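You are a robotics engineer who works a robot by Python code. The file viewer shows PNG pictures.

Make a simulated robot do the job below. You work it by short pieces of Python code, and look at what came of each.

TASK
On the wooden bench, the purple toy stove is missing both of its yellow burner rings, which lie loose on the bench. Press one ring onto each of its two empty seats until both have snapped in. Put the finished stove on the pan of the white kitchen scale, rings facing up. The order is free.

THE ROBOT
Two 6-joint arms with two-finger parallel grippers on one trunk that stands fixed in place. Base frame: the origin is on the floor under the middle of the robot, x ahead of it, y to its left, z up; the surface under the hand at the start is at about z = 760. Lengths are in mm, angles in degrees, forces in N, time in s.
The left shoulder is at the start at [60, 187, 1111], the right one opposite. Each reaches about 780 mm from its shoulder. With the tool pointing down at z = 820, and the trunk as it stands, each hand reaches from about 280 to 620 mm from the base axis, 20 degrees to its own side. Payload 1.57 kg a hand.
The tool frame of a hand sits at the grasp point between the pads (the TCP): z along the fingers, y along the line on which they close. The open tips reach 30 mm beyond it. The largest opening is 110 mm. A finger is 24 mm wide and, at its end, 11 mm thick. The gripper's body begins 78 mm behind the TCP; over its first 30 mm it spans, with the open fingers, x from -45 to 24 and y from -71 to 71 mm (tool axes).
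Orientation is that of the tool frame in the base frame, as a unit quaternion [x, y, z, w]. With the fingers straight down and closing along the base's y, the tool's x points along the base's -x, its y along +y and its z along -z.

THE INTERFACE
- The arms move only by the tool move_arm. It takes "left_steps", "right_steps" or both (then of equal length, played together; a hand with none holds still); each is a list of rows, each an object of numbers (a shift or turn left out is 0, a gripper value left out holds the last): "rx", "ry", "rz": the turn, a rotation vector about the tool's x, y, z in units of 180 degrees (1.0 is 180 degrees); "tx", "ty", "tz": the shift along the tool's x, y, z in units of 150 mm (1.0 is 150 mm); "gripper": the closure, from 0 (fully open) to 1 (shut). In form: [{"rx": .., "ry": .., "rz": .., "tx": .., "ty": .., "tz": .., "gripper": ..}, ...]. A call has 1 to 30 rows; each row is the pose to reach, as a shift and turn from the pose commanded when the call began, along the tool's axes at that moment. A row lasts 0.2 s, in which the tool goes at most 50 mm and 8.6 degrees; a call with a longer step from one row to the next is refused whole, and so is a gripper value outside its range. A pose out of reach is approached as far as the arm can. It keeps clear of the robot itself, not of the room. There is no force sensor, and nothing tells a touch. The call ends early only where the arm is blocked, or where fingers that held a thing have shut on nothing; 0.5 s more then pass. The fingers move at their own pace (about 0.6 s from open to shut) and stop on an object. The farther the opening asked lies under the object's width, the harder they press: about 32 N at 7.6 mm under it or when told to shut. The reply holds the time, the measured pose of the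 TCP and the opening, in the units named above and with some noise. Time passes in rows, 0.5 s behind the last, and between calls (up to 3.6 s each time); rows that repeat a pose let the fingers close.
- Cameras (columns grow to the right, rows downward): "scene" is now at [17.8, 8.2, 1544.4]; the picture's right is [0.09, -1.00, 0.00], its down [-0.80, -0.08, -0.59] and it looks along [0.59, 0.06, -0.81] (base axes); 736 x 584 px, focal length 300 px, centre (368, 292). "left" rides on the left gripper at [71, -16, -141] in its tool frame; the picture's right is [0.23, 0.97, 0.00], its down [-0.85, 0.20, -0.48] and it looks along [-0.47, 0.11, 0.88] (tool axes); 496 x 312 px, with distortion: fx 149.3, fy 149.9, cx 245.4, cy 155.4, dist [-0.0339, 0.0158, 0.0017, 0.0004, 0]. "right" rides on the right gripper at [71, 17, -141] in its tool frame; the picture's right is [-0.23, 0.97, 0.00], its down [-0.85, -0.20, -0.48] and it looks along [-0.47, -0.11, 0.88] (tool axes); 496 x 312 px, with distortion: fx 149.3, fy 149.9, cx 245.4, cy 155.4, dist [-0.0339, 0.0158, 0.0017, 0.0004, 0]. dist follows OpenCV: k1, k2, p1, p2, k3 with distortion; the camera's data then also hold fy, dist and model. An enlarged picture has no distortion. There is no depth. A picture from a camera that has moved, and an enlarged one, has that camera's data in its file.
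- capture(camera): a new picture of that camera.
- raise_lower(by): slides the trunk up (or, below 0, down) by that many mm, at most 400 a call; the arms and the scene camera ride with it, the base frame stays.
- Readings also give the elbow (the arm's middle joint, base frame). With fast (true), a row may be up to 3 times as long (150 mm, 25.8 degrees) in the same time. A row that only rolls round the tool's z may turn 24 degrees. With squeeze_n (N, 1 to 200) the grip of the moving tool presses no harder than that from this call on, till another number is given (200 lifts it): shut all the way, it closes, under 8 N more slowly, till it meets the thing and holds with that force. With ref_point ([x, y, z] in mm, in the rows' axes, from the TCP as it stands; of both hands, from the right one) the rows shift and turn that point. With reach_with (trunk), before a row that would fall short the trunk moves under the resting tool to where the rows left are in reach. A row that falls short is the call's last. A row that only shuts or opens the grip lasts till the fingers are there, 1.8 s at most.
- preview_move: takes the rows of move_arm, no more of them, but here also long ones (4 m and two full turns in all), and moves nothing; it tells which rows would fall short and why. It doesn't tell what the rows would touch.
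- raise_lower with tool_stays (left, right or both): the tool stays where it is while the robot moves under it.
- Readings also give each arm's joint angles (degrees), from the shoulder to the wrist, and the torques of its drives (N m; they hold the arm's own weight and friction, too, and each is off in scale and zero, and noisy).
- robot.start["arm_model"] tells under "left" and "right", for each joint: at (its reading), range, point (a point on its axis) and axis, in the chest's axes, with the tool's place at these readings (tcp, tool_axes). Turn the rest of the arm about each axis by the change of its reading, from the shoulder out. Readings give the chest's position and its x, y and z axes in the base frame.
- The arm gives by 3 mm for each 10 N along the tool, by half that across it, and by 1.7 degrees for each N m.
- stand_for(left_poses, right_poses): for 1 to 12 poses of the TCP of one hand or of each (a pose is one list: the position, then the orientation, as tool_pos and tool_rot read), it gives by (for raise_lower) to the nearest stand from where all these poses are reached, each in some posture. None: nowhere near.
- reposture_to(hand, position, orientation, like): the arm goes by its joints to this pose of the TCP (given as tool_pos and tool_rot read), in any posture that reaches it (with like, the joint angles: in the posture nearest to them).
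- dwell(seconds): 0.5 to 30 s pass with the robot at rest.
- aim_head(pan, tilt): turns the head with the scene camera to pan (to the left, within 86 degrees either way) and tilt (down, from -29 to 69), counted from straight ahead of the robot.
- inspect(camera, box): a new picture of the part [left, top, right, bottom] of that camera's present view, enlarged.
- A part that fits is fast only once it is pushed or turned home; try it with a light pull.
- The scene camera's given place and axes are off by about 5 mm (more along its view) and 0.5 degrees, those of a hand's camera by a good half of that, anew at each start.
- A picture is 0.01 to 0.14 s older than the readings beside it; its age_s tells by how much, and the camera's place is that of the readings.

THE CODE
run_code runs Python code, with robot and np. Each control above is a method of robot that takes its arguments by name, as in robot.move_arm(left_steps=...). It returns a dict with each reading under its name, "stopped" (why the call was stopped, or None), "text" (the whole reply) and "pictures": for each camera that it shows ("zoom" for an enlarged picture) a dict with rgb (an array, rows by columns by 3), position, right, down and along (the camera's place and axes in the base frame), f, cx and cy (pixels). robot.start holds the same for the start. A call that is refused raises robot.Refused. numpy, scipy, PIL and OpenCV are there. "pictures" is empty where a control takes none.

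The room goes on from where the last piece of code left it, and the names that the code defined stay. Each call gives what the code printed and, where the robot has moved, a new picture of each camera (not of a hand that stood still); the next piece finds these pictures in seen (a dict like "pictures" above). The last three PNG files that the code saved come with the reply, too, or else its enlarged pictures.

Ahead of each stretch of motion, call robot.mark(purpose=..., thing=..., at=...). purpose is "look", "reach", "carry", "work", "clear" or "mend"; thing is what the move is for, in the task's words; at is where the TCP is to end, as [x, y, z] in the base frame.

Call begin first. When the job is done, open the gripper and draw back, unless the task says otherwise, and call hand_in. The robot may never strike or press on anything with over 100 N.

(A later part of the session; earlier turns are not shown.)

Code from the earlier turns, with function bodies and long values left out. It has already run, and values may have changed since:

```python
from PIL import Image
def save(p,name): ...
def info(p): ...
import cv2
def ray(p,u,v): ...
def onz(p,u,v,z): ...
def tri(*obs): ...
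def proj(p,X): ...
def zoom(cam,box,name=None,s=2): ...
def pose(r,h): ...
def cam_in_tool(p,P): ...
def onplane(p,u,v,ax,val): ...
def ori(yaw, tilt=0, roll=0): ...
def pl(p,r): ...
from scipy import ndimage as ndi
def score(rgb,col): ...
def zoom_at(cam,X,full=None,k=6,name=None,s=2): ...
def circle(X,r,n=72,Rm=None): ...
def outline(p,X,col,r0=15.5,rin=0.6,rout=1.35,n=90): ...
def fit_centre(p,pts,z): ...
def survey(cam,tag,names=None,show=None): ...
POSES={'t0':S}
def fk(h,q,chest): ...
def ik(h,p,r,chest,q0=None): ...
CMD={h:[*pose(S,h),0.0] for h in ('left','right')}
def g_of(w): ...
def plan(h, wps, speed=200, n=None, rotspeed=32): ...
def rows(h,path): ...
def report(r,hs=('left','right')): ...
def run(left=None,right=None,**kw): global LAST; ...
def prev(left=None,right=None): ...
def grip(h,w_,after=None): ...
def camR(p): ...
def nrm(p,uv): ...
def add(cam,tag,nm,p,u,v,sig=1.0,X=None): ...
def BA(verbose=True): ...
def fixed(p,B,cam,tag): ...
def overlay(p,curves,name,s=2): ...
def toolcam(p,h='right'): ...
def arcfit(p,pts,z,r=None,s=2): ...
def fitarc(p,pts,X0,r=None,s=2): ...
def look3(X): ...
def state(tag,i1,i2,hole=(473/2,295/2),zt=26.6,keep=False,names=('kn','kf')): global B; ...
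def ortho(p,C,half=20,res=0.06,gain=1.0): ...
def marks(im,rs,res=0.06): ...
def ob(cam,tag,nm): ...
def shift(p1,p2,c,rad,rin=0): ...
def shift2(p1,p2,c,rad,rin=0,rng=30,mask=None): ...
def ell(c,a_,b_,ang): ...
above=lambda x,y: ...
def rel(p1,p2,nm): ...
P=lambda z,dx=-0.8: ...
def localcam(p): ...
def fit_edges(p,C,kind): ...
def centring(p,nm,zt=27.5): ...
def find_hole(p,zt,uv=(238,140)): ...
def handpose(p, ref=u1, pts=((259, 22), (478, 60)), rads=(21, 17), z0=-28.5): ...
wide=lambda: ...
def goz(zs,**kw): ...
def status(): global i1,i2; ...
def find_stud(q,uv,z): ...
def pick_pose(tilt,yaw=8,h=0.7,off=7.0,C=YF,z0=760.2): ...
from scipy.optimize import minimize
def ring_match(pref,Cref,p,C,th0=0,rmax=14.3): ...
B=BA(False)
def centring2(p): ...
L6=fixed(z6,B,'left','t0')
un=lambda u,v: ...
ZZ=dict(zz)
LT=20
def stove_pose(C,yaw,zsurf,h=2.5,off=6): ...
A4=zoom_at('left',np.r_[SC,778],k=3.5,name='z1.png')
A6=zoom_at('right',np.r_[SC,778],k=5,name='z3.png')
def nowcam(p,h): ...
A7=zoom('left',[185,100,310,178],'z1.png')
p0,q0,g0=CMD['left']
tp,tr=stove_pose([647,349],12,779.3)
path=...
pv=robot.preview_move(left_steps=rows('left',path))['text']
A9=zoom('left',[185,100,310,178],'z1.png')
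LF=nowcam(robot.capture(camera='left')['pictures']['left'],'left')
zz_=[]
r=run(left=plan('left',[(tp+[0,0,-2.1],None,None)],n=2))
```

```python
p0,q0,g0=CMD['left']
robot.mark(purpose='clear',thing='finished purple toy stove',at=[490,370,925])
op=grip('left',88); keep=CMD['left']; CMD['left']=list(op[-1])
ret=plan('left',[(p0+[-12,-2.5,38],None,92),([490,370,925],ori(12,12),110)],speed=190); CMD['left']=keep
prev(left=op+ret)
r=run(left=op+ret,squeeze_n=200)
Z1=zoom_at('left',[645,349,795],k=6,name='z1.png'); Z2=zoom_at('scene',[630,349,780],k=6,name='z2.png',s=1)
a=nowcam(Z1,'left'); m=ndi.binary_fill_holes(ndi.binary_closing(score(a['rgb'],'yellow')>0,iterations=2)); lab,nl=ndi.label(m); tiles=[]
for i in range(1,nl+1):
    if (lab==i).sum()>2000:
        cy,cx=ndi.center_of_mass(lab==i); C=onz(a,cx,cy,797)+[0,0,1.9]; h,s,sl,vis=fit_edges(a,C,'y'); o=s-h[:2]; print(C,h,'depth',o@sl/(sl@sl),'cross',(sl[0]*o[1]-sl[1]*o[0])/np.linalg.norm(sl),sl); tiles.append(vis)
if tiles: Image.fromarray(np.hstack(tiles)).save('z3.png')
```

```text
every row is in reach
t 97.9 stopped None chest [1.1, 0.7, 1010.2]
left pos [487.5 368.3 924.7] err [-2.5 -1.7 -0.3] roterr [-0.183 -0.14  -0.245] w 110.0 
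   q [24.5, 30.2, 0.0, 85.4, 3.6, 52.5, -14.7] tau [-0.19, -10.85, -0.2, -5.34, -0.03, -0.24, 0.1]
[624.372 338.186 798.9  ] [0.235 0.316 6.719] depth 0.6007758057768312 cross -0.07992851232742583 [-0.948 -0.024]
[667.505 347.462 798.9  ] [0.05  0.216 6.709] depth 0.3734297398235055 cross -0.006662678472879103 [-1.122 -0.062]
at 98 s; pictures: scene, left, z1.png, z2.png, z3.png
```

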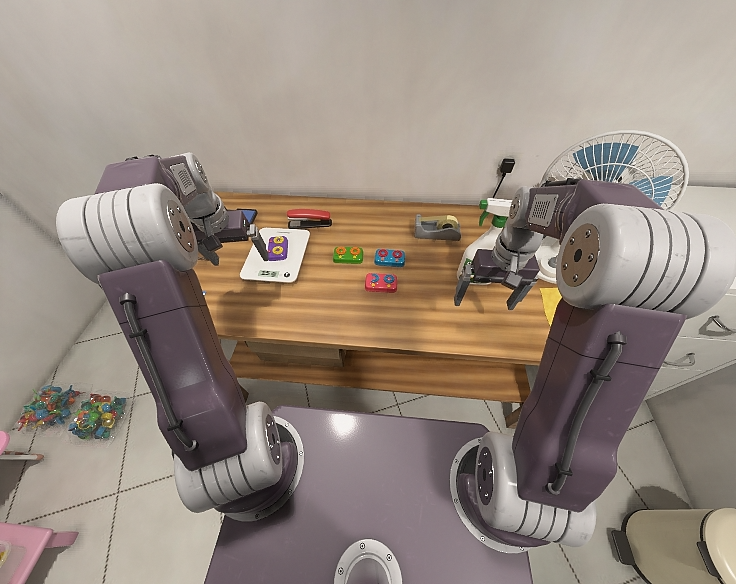

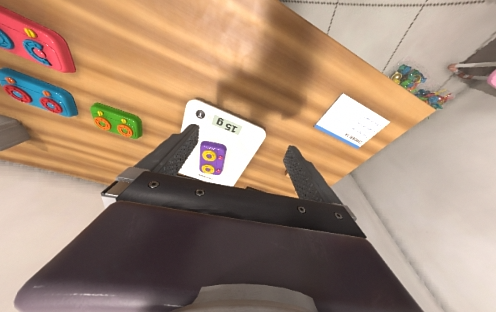

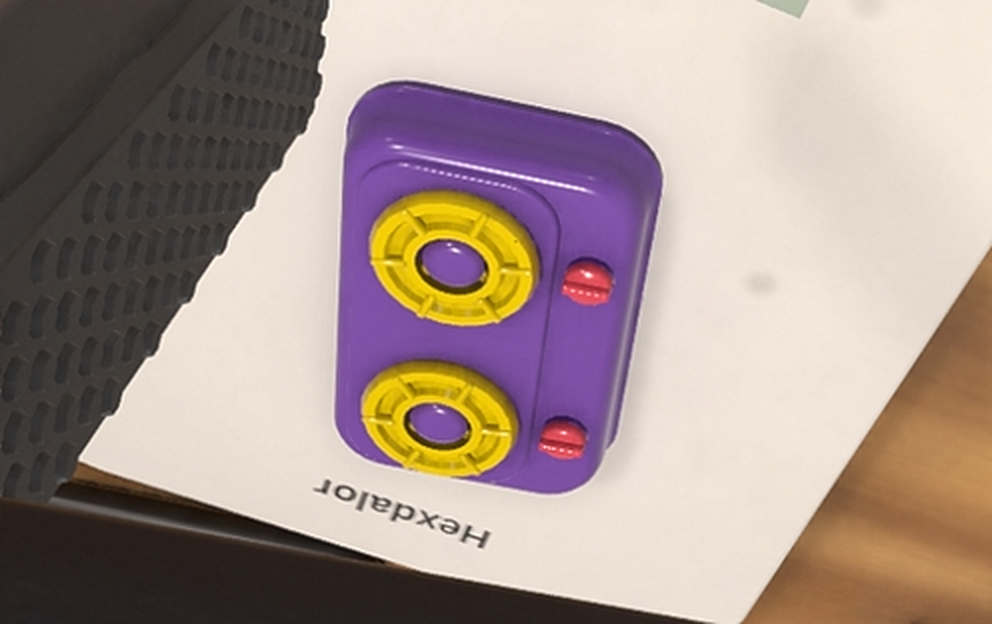

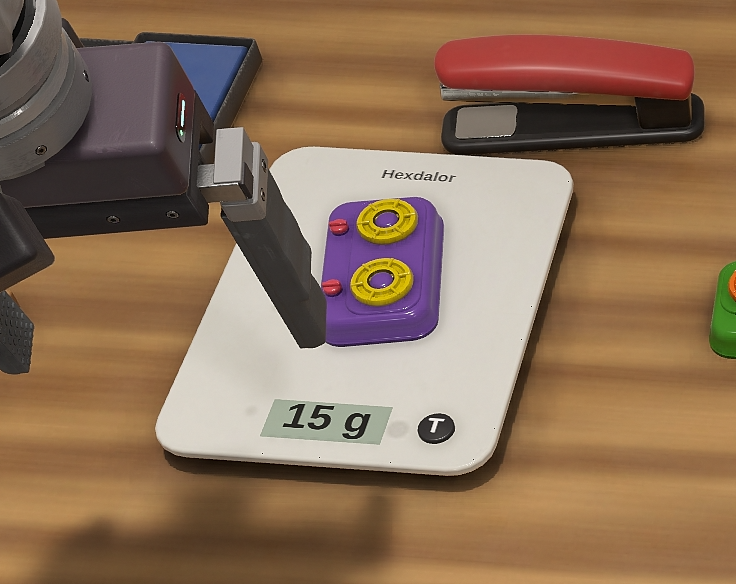

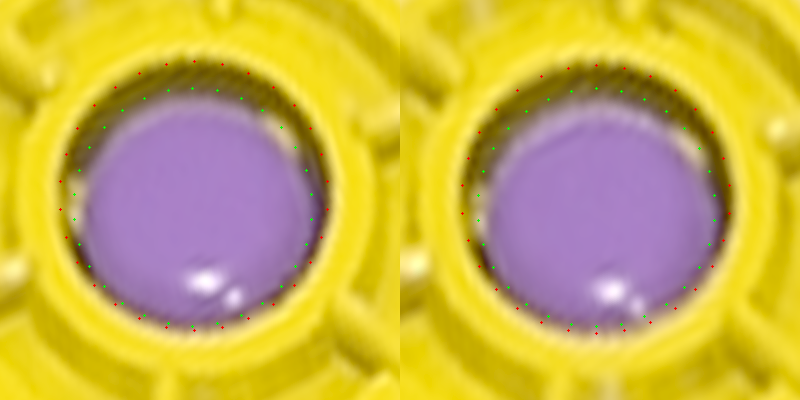

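```python
def camat(p,tag,h='left'):
    t,rr_=pose(POSES[tag],h); mt,mr=B['mount'][h]; M=(rr_*mr).as_matrix(); q=dict(p); q.update(position=t+rr_.apply(mt),right=M[:,0],down=M[:,1],along=M[:,2]); return q
tiles=[]
for p,tag,z,uvs in [(A4,'t47',781.3,[(479,241),(432,417)]),(A7,'t48',781.5,[(461,275),(406,481)]),(A9,'t49',806.3,[(461,275),(406,481)])]:
    a=camat(p,tag)
    for u_,v_ in uvs:
        h,s,sl,vis=fit_edges(a,onz(a,u_/2,v_/2,z),'y'); o=s-h[:2]; print(tag,h[2].round(2),'depth',(o@sl/(sl@sl)).round(2),'cross',((sl[0]*o[1]-sl[1]*o[0])/np.linalg.norm(sl)).round(2),'slope',np.linalg.norm(sl).round(2)); tiles.append(vis)
Image.fromarray(np.vstack([np.hstack(tiles[0::2]),np.hstack(tiles[1::2])])).save('z1.png')
zoom('scene',[170,170,570,380],'z2.png',2)
```

```text
t47 6.77 depth 1.2 cross 0.02 slope 0.64
t47 6.69 depth 0.55 cross 0.0 slope 0.91
t48 6.88 depth 1.11 cross -0.01 slope 0.85
t48 6.78 depth 0.77 cross 0.01 slope 1.22
t49 6.87 depth 1.12 cross 0.02 slope 0.85
t49 6.77 depth 0.83 cross -0.02 slope 1.22
at 98 s; pictures: z1.png, z2.png
```

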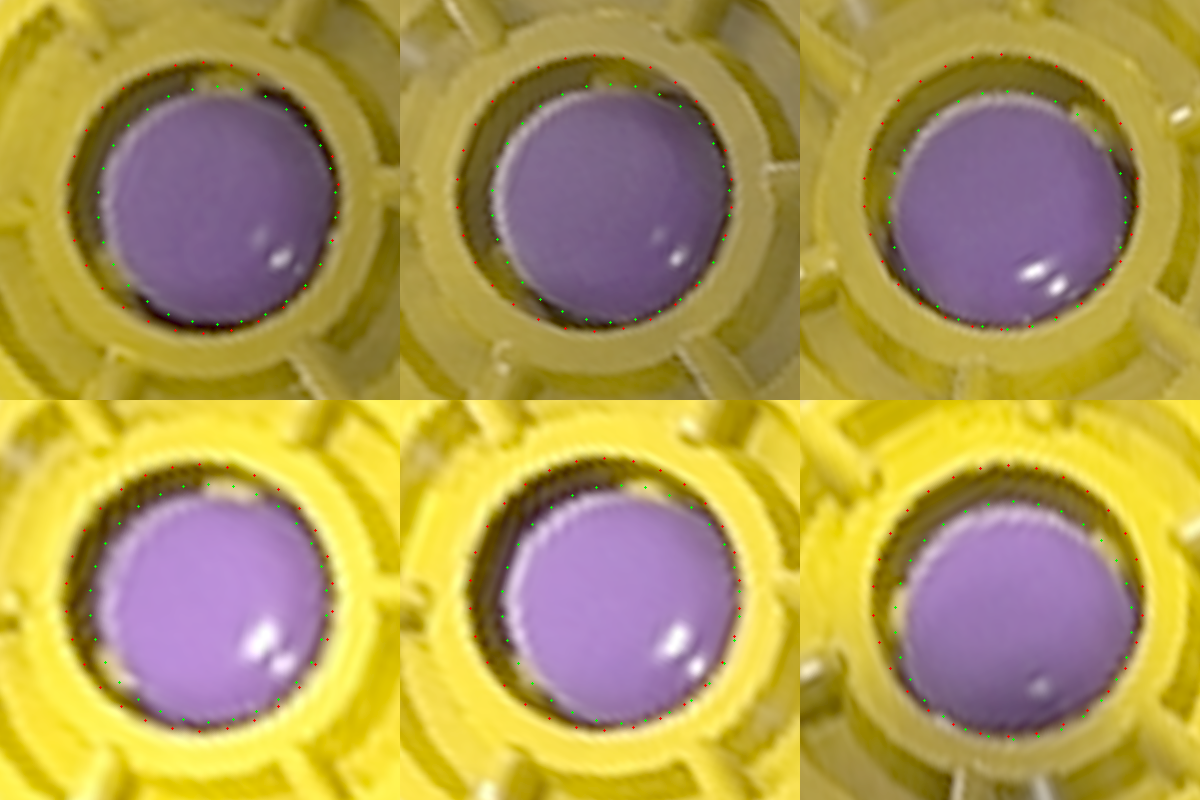

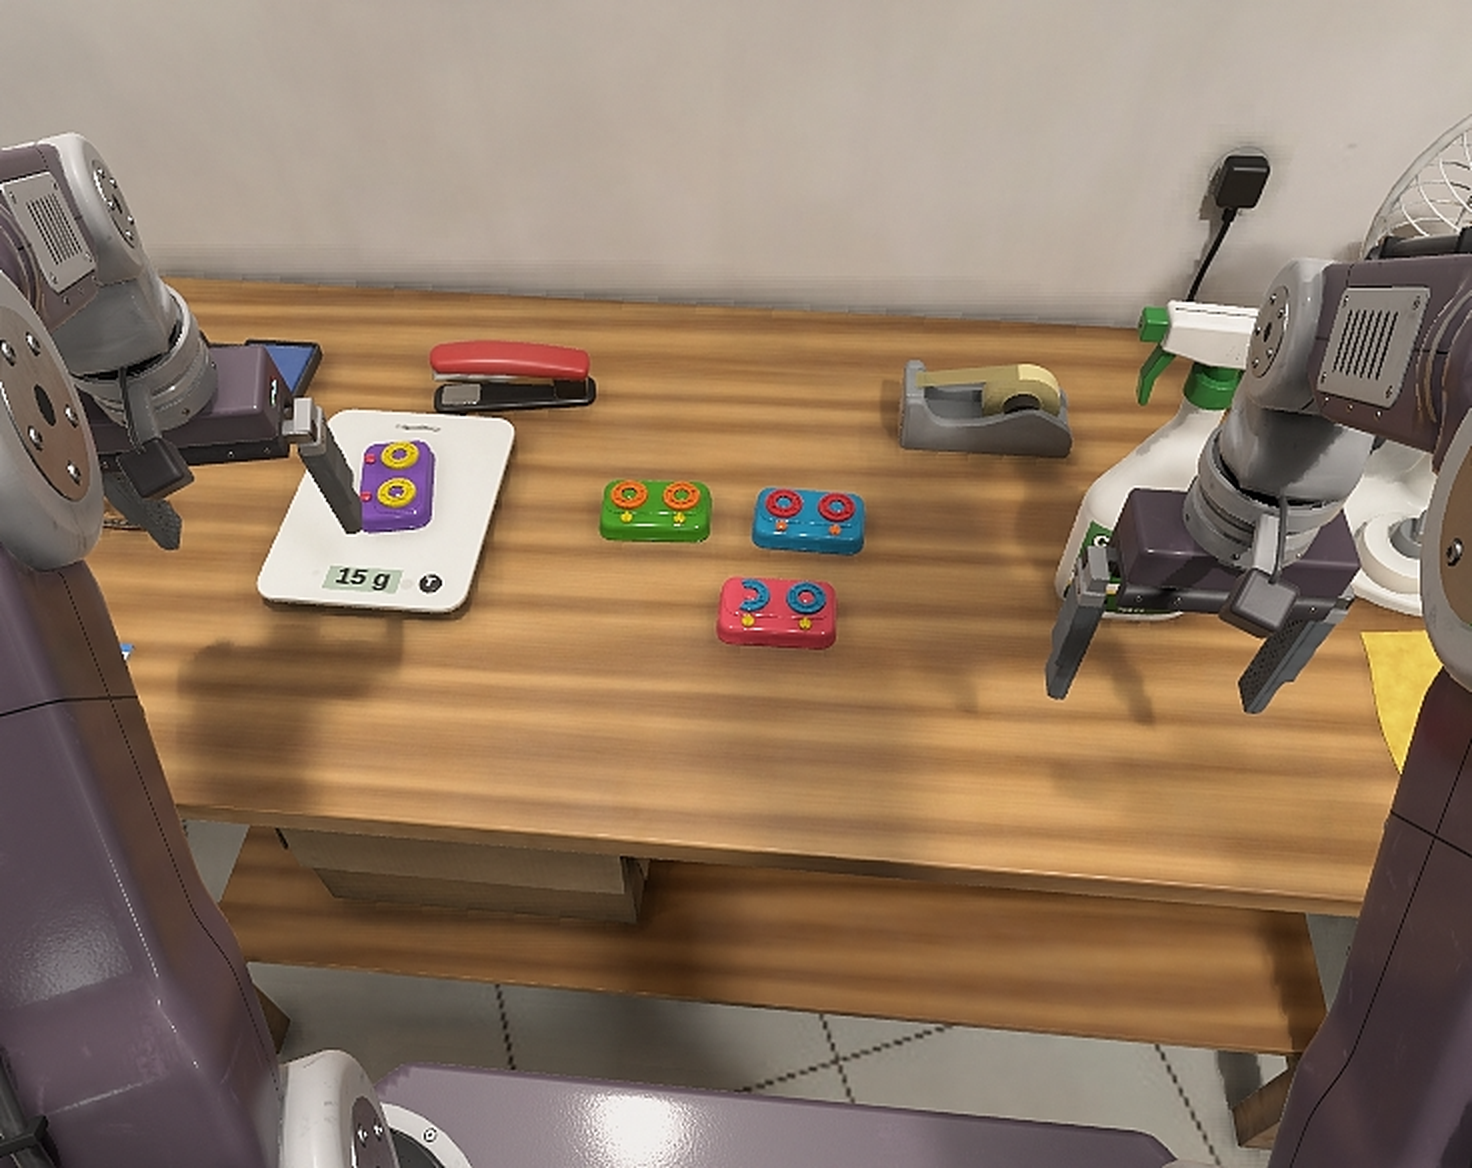

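```python
def feat(p,C,half=34,res=0.1):
    im=ortho(p,C,half,res).astype(np.float32); return im
def pair(p,C1,C2,wdir,nm):
    res=0.1; I1,I2=feat(p,C1),feat(p,C2); n=I1.shape[0]; yy,xx=np.mgrid[:n,:n]; X=(n/2-yy)*res; Y=(n/2-xx)*res; rr=np.hypot(X,Y)
    def prep(I,ch): 
        L=np.log(I+10); g={'lum':L[...,1],'blue':L[...,2],'knob':L[...,0]-L[...,2]}[ch]; return cv2.GaussianBlur(g,(0,0),3)-cv2.GaussianBlur(g,(0,0),10)
    def reg(m,ch):
        A_,B_=prep(I1,ch),prep(I2,ch); T=A_[m]-A_[m].mean()
        def f(x):
            S_=ndi.map_coordinates(B_,[yy[m]-x[0],xx[m]-x[1]],order=1); S_=S_-S_.mean(); return -(S_@T)/np.sqrt((S_@S_)*(T@T))
        s=minimize(f,[0,0],method='Nelder-Mead',options=dict(initial_simplex=[[0,0],[3,0],[0,3]])); return s.x*res,-s.fun
    ring=reg((rr>7.8)&(rr<17),'lum'); stud=reg(rr<6.0,'blue'); knob=reg(np.hypot(X-24.8*wdir[0],Y-24.8*wdir[1])<7.5,'knob')
    d1=np.array(p['position'])-C1; d2=np.array(p['position'])-C2; sl=d2[:2]/d2[2]
    for k,v in (('stud',stud),('knob',knob)):
        o=ring[0]-v[0]; print(nm,k,'far ring lower than near by',round(float(o@sl/(sl@sl)),2),'offset',o.round(2),'ncc',round(ring[1],2),round(v[1],2),'slopes',(d1[:2]/d1[2]).round(2),sl.round(2))
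    return np.hstack([I1,I2]).astype(np.uint8)
C1=np.array([624.6,338.5,799.5]); C2=np.array([667.6,347.7,799.5]); wd=np.array([-0.209,0.978])
a=nowcam(Z1,'left'); A_=pair(a,onz(a,453/2,266/2,799.5),onz(a,438/2,425/2,799.5),wd,'left')
B_=pair(Z2,onz(Z2,381,278,799.5),onz(Z2,386,218,799.5),wd,'scene')
t,rr_=pose(POSES['t47'],'right'); b=camat(A6,'t47','right'); pair(b,onz(b,455/2,272/2,781.3),onz(b,644/2,388/2,781.3),np.array([-0.805,0.593]),'right t47')
Image.fromarray(np.vstack([A_,B_])).save('z1.png')
```

```text
left stud far ring lower than near by 0.06 offset [-0.06 -0.03] ncc 0.82 0.97 slopes [-0.95 -0.03] [-1.12 -0.06]
left knob far ring lower than near by -0.03 offset [0.03 0.03] ncc 0.82 0.93 slopes [-0.95 -0.03] [-1.12 -0.06]
scene stud far ring lower than near by 0.04 offset [-0.04 -0.02] ncc 0.78 0.98 slopes [-0.94 -0.51] [-1.   -0.52]
scene knob far ring lower than near by -0.05 offset [ 0.08 -0.03] ncc 0.78 0.95 slopes [-0.94 -0.51] [-1.   -0.52]
right t47 stud far ring lower than near by -0.07 offset [0.05 0.07] ncc 0.81 0.98 slopes [-0.3  -0.97] [-0.4  -1.11]
right t47 knob far ring lower than near by -0.18 offset [0.13 0.17] ncc 0.81 0.95 slopes [-0.3  -0.97] [-0.4  -1.11]
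at 98 s; pictures: z1.png
```

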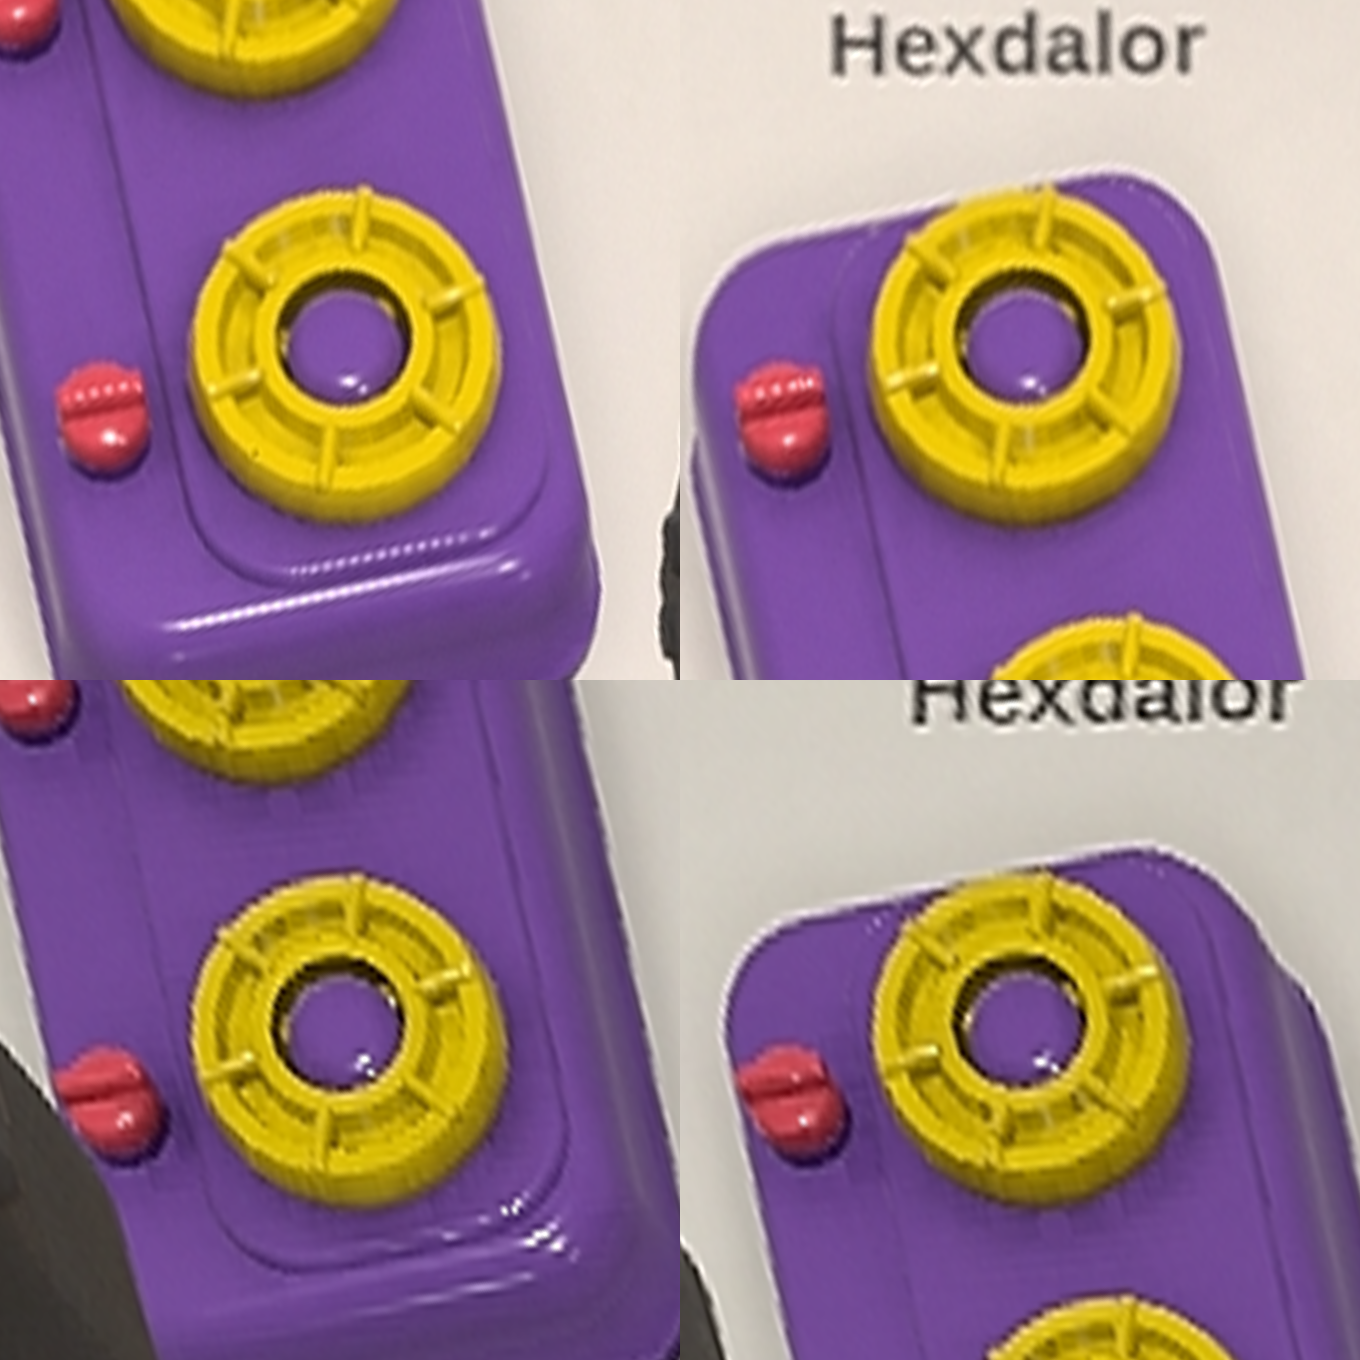

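Request:
hand_in()

```text
Handed in.
```

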